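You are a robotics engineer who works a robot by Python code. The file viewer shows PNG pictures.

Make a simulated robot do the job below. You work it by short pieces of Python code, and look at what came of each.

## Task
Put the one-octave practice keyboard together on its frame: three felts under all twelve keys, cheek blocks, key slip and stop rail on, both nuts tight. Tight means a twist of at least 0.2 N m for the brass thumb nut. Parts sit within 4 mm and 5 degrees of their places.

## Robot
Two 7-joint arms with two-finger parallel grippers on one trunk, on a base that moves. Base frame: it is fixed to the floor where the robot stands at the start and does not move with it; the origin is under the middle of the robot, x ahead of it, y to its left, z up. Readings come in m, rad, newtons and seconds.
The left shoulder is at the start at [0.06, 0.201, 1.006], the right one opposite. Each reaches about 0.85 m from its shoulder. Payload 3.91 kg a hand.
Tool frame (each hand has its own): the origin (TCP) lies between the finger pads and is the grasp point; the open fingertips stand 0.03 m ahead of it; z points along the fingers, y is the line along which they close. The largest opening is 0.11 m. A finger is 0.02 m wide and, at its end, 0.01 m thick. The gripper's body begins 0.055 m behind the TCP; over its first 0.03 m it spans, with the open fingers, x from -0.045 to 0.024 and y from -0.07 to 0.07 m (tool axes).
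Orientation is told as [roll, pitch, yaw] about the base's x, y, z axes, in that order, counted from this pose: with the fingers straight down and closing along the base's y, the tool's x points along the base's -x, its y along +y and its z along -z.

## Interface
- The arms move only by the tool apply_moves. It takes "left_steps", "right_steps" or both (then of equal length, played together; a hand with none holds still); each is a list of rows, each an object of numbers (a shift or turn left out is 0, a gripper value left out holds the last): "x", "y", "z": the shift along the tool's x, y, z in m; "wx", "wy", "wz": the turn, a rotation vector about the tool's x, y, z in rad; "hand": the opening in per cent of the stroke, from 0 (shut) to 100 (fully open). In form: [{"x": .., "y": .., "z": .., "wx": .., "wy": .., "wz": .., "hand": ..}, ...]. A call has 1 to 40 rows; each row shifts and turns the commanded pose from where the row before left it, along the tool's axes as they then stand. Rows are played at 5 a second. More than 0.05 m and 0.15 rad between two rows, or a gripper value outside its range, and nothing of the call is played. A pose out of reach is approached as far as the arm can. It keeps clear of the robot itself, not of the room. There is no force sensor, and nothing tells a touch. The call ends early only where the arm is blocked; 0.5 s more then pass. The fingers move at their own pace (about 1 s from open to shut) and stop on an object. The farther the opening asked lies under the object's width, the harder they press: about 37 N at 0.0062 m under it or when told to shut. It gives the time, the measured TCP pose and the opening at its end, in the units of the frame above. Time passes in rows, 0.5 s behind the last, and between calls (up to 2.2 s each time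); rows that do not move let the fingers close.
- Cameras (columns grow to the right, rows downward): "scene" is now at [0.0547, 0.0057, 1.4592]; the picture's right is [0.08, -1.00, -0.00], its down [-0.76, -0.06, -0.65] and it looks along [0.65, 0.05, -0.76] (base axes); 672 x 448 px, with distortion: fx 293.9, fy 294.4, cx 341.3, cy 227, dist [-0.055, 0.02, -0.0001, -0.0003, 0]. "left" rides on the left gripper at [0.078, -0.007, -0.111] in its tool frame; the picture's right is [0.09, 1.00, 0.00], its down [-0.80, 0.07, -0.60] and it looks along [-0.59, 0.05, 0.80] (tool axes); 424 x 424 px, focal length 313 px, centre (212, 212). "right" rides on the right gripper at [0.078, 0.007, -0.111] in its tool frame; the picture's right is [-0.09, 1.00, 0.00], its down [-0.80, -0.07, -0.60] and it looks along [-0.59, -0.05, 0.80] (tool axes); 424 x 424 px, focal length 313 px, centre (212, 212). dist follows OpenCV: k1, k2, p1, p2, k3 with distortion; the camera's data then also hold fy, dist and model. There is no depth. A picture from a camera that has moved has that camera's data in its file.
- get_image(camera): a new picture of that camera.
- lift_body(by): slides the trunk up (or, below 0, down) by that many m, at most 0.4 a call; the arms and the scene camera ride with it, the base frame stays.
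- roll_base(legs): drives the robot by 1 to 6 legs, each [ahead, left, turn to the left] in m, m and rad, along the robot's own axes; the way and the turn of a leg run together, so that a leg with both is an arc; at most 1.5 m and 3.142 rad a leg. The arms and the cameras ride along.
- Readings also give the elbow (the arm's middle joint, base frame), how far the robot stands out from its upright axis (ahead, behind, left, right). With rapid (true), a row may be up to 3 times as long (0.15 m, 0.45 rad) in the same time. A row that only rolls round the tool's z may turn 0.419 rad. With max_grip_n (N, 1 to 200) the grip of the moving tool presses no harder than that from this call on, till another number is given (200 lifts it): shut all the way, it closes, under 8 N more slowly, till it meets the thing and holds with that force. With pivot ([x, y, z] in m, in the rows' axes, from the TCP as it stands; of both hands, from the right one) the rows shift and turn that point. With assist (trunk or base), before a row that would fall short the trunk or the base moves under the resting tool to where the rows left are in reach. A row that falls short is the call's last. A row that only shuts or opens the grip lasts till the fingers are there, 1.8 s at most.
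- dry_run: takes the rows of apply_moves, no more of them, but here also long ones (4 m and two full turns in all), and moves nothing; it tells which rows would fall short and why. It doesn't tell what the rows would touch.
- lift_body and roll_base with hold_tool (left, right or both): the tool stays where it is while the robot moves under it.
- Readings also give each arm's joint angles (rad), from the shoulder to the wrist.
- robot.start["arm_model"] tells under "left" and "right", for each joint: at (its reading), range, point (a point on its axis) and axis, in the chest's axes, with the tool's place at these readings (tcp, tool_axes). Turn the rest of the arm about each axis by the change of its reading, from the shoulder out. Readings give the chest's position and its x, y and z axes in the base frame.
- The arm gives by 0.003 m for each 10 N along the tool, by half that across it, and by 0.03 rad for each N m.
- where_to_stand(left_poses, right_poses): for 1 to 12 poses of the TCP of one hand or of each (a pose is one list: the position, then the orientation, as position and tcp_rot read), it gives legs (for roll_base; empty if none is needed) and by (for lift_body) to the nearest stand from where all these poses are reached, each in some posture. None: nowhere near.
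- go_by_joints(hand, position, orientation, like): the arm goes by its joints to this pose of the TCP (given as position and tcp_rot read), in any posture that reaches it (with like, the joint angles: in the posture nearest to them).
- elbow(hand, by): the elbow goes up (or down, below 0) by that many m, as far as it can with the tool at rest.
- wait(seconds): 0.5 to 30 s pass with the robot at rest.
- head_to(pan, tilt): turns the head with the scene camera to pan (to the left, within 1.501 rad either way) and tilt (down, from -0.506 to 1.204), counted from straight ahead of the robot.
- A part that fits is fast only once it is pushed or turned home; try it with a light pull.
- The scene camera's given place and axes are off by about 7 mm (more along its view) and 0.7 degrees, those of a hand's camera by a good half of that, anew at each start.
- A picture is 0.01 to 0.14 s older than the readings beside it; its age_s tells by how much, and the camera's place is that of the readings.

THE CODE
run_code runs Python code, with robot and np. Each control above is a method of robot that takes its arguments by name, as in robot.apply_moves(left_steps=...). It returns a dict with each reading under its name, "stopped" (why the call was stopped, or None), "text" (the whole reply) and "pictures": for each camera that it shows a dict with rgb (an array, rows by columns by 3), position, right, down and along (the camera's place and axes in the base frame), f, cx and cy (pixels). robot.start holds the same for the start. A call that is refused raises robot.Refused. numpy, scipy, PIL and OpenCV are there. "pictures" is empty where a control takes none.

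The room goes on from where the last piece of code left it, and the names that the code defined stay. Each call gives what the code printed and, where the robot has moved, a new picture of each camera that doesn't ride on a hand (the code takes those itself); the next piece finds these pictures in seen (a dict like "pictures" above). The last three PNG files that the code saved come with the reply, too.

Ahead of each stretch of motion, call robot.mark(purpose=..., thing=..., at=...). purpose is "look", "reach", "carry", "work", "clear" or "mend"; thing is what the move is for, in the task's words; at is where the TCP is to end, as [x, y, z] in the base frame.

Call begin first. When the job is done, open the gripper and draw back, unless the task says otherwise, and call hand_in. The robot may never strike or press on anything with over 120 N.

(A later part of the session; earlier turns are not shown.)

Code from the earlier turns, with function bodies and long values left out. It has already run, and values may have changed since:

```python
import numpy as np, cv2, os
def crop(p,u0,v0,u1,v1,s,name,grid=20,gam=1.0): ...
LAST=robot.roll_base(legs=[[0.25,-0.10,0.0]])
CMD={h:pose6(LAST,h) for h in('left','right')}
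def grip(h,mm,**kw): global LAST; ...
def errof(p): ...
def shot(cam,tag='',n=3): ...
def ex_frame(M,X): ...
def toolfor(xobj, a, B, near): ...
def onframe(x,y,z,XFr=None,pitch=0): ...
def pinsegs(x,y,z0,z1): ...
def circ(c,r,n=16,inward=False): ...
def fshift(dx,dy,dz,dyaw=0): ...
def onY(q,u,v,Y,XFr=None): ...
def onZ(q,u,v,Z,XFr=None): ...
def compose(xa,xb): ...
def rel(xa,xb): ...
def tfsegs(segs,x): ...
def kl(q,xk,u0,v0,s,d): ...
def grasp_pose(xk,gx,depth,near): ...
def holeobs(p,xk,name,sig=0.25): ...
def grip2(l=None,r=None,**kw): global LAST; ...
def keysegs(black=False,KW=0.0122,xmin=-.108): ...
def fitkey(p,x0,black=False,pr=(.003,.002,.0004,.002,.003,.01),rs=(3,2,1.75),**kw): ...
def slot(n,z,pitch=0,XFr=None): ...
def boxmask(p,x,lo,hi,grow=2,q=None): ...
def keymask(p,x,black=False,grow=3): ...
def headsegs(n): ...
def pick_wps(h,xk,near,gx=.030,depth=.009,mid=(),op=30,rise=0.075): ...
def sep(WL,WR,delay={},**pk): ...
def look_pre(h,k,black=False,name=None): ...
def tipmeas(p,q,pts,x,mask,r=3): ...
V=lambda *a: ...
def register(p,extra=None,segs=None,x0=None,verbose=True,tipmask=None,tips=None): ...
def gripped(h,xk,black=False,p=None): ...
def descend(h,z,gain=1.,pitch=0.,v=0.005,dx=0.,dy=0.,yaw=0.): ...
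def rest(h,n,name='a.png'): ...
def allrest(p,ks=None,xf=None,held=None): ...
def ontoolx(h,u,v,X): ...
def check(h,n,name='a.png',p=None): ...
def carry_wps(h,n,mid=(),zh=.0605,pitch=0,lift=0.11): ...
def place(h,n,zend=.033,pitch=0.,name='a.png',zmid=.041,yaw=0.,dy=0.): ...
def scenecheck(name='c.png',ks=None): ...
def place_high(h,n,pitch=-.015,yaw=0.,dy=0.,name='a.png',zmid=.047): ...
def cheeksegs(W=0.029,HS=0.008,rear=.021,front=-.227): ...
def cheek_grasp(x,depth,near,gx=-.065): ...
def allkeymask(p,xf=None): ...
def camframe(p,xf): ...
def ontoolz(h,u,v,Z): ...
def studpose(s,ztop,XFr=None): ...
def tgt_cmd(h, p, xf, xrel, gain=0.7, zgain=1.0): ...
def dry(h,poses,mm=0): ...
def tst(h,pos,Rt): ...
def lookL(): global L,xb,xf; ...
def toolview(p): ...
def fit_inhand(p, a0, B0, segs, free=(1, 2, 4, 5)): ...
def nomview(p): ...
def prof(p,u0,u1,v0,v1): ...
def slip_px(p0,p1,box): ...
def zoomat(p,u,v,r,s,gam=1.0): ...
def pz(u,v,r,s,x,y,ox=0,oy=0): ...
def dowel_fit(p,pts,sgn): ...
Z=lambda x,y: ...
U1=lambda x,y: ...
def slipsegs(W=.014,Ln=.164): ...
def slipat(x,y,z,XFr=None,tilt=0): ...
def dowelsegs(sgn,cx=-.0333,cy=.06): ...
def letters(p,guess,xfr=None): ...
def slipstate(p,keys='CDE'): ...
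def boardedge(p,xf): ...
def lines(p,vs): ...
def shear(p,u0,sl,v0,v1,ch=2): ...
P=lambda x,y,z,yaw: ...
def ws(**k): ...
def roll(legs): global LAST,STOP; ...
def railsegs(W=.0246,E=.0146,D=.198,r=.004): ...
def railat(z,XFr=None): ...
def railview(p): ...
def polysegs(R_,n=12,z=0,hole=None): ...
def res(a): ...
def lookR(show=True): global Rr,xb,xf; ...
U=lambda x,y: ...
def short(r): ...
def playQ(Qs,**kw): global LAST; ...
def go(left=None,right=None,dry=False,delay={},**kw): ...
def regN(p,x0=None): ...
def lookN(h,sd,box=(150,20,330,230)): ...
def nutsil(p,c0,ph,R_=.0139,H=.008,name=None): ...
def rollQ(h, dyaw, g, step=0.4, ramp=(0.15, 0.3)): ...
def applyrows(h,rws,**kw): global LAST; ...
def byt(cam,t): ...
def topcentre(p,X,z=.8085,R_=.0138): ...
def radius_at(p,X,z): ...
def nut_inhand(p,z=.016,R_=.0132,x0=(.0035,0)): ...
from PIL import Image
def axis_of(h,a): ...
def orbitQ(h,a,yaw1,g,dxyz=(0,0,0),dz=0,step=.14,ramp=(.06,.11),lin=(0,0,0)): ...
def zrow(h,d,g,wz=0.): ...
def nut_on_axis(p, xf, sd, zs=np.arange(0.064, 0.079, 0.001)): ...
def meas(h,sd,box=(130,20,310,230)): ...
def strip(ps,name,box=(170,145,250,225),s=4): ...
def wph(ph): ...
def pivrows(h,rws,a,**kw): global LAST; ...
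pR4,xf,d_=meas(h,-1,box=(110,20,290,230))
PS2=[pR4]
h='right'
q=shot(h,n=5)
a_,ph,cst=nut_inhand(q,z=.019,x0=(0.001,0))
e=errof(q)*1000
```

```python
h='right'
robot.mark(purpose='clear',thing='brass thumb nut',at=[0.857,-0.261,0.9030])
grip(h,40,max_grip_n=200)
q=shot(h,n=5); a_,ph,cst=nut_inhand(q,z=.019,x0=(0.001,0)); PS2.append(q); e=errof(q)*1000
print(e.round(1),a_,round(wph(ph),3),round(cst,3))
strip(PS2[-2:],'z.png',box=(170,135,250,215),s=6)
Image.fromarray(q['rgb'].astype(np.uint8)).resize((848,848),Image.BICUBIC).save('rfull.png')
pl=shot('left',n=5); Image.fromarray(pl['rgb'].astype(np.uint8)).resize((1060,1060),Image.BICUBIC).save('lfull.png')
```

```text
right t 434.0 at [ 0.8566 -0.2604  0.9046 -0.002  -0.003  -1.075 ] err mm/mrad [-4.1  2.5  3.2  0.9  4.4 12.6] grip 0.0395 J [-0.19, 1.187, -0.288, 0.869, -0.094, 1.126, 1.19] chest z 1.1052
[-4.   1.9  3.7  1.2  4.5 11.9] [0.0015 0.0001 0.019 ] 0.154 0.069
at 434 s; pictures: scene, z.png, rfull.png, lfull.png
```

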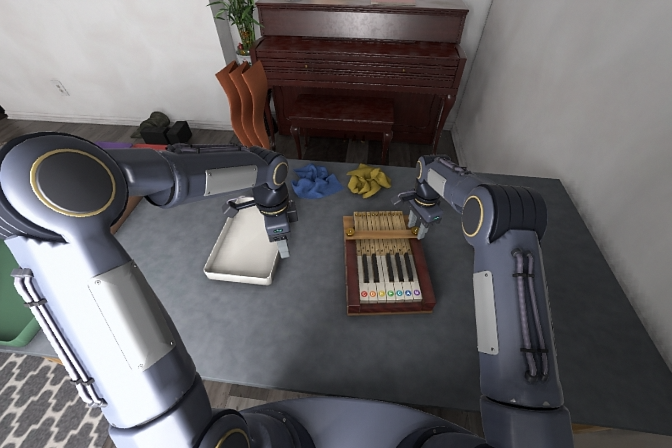

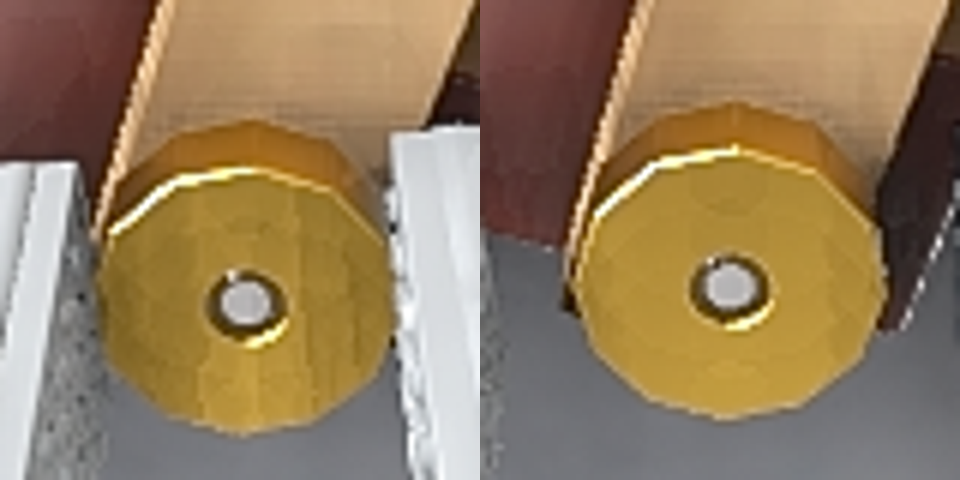

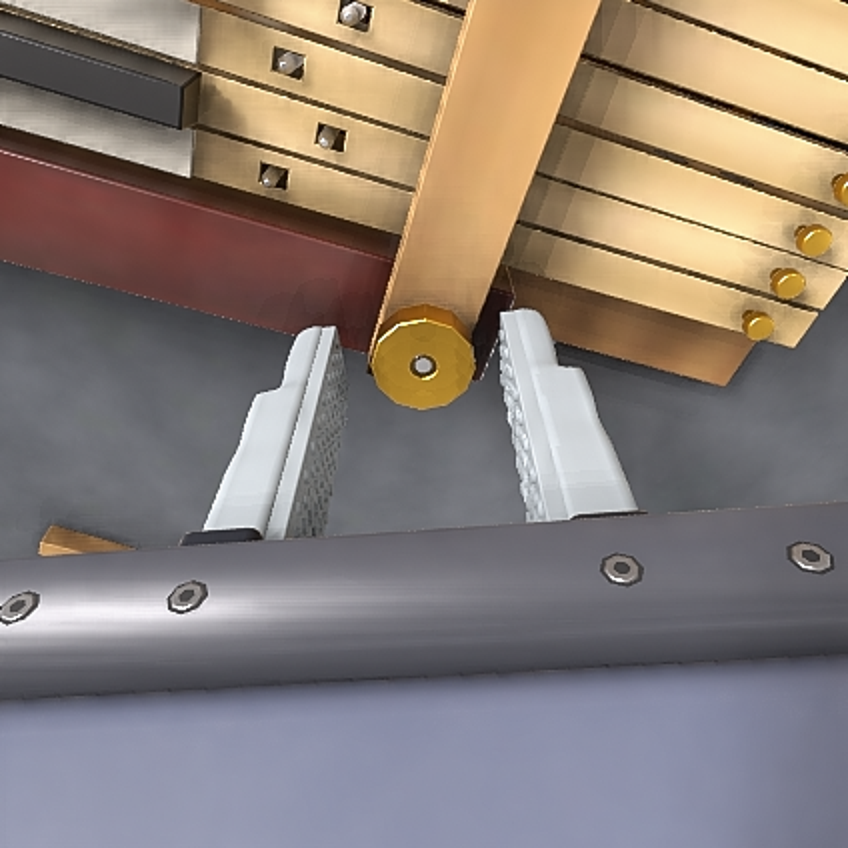

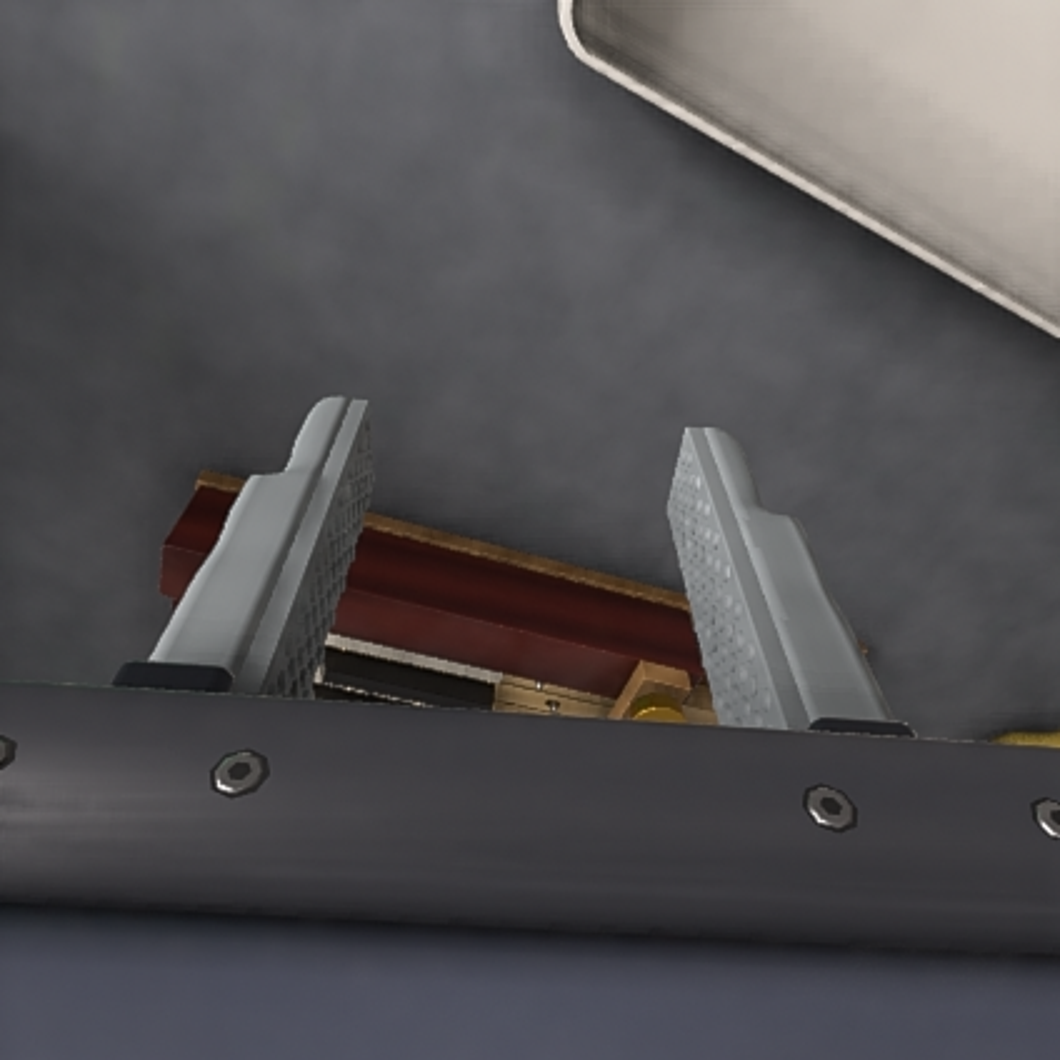

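```python
c=CMD['right'].copy()
wR=[(np.r_[c[:2],.975,c[3:]],None,.05),(np.r_[.70,-.42,1.01,0,0,c[5]],60,0)]
print(go(right=wR,dry=True)['text'])
robot.mark(purpose='clear',thing='brass thumb nut',at=[0.70,-0.42,1.01])
go(right=wR)
ps=shot('scene',n=8)
Image.fromarray(ps['rgb'].astype(np.uint8)).resize((1344,896),Image.BICUBIC).save('sc.png')
crop(ps,330,198,450,328,9,'z.png',grid=0,gam=.8)
pr=shot('right',n=5); Image.fromarray(pr['rgb'].astype(np.uint8)).resize((848,848),Image.BICUBIC).save('rfull.png')
print(LAST['text'])
```

```text
11 rows: every row is in reach
every row is in reach
right t 436.6 at [ 0.697  -0.4208  1.0113  0.      0.007  -1.075 ] err mm/mrad [-3.  -0.8  1.3  0.   7.  12.6] grip 0.0597 J [-0.105, 0.527, -0.38, 1.578, -0.178, 1.0, 0.942] chest z 1.1059
t: 436.6
left_position: [0.6972, 0.0916, 1.0109]
left_tcp_rot: [0.002, -0.005, -1.231]
left_grip_width: 0.0595
left_joint angles: [0.019, 0.559, 0.161, 1.651, -0.506, 1.035, -0.827]
left_elbow: [0.4468, 0.2018, 1.3729]
right_position: [0.697, -0.4208, 1.0113]
right_tcp_rot: [0.0, 0.007, -1.075]
right_grip_width: 0.0597
right_joint angles: [-0.105, 0.527, -0.38, 1.578, -0.178, 1.0, 0.942]
right_elbow: [0.4349, -0.3897, 1.3879]
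right joints allow a turn about the tool's z of: [2.967, -4.363]
trunk travel left (down, up): [-0.55, 0.04]
robot x, y, heading: [0.2078, -0.1011, -0.003]
stands out: [0.552, 0.287, 0.373, 0.366]
chest position: [0.2081, -0.1033, 1.1059]
chest axes: [[1.0, -0.0026, -0.0021], [0.0026, 1.0, 0.0002], [0.0021, -0.0002, 1.0]]
head pan, tilt: [0.08, 0.86]
at 437 s; pictures: scene, sc.png, z.png, rfull.png
```

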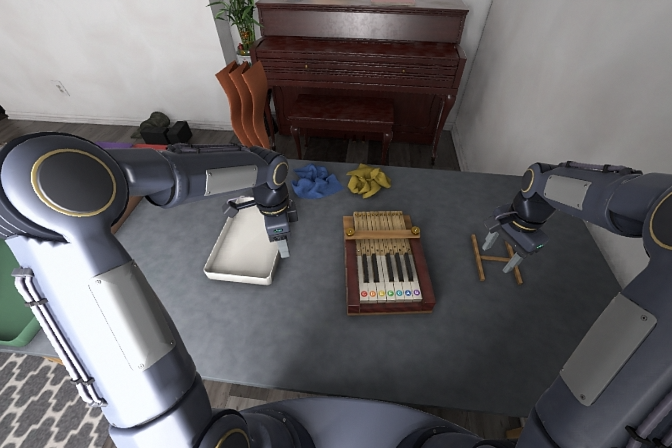

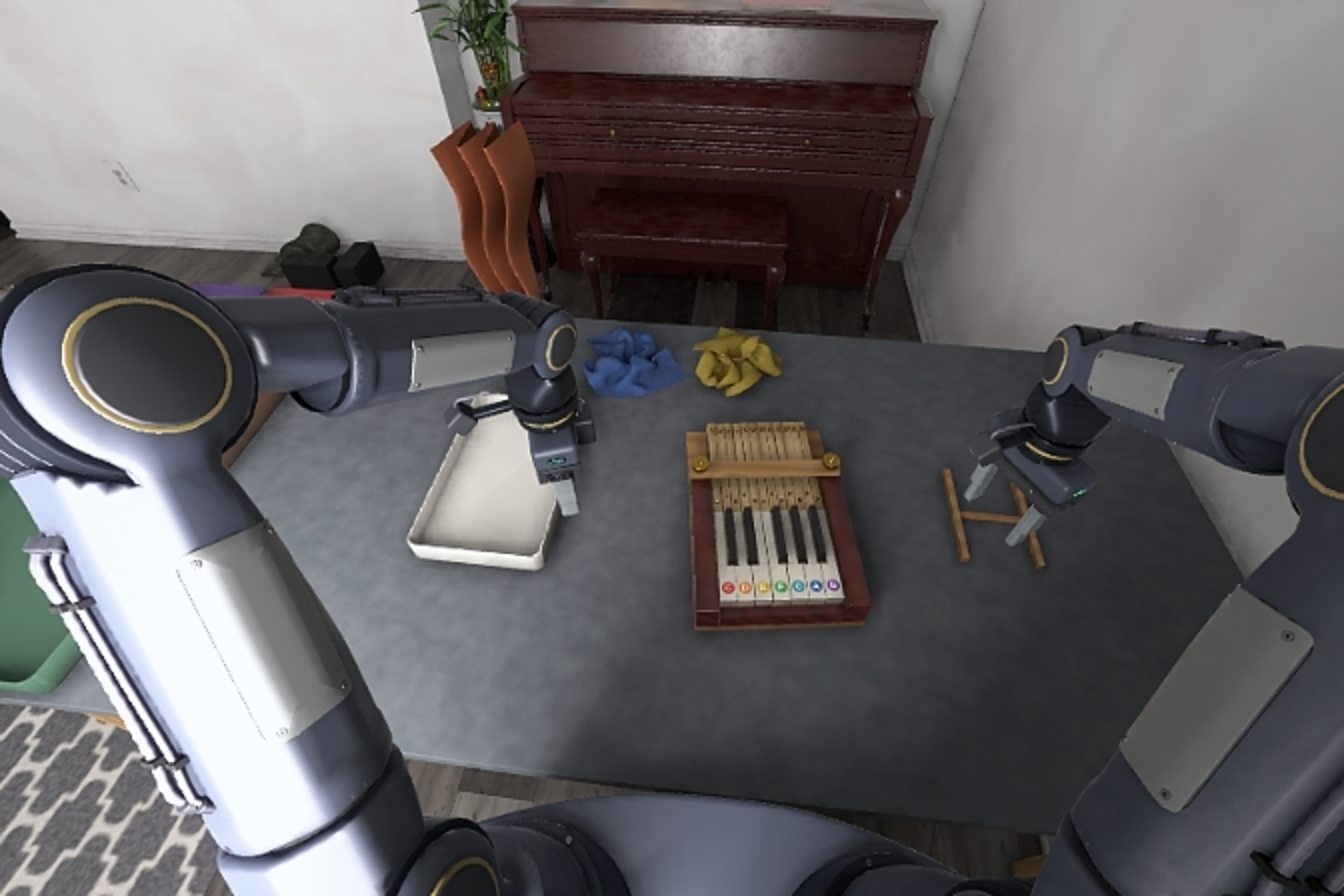

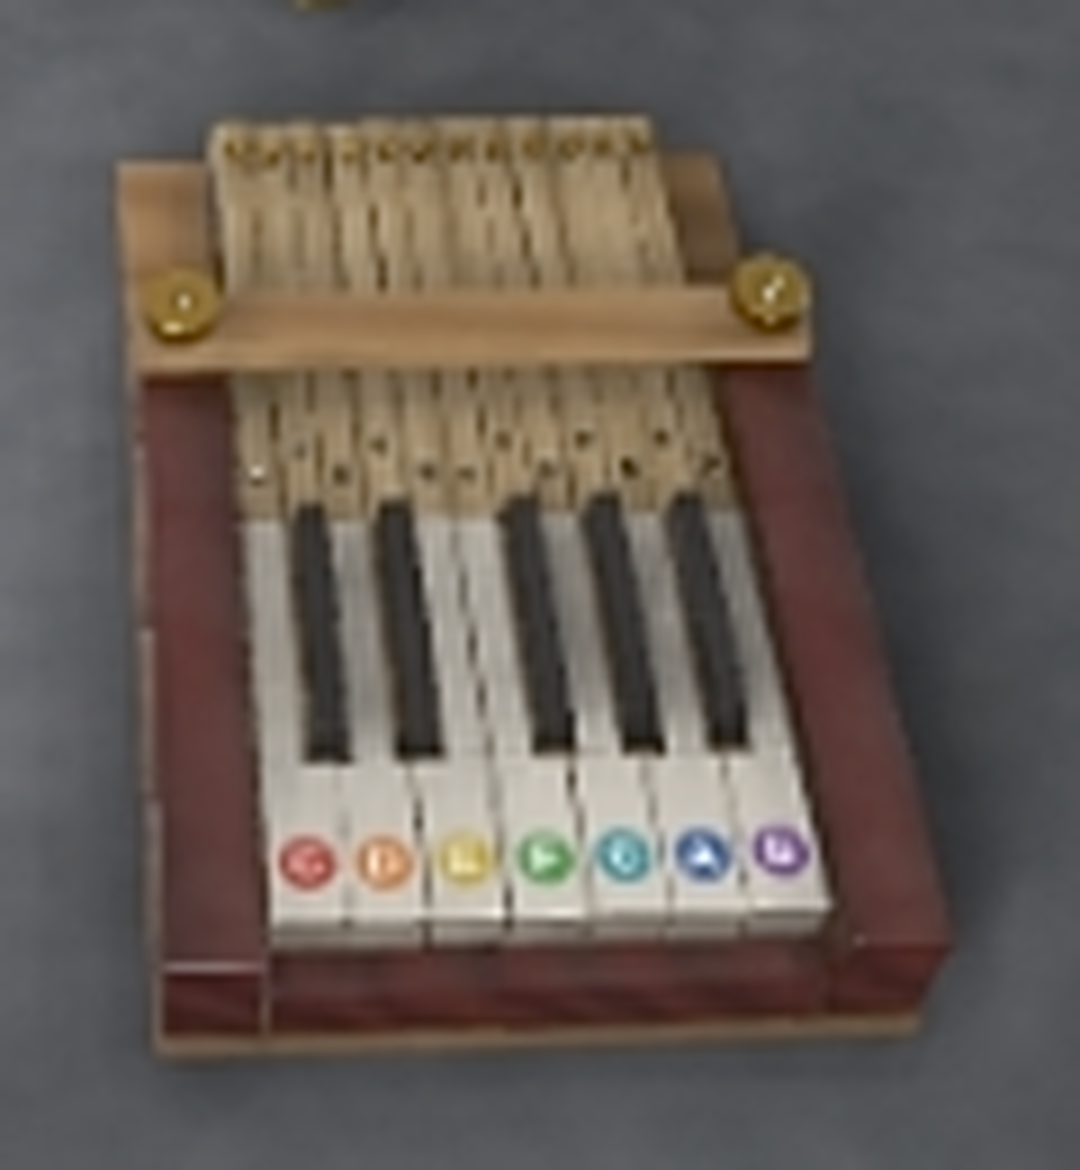

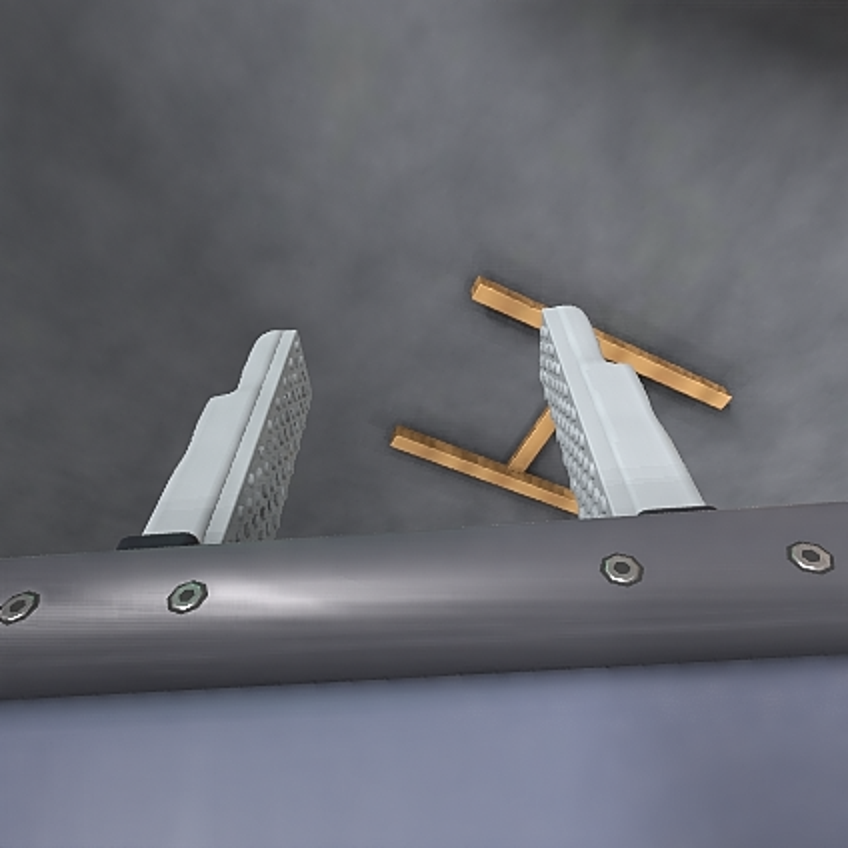

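Request:
hand_in()

```text
Handed in.
```

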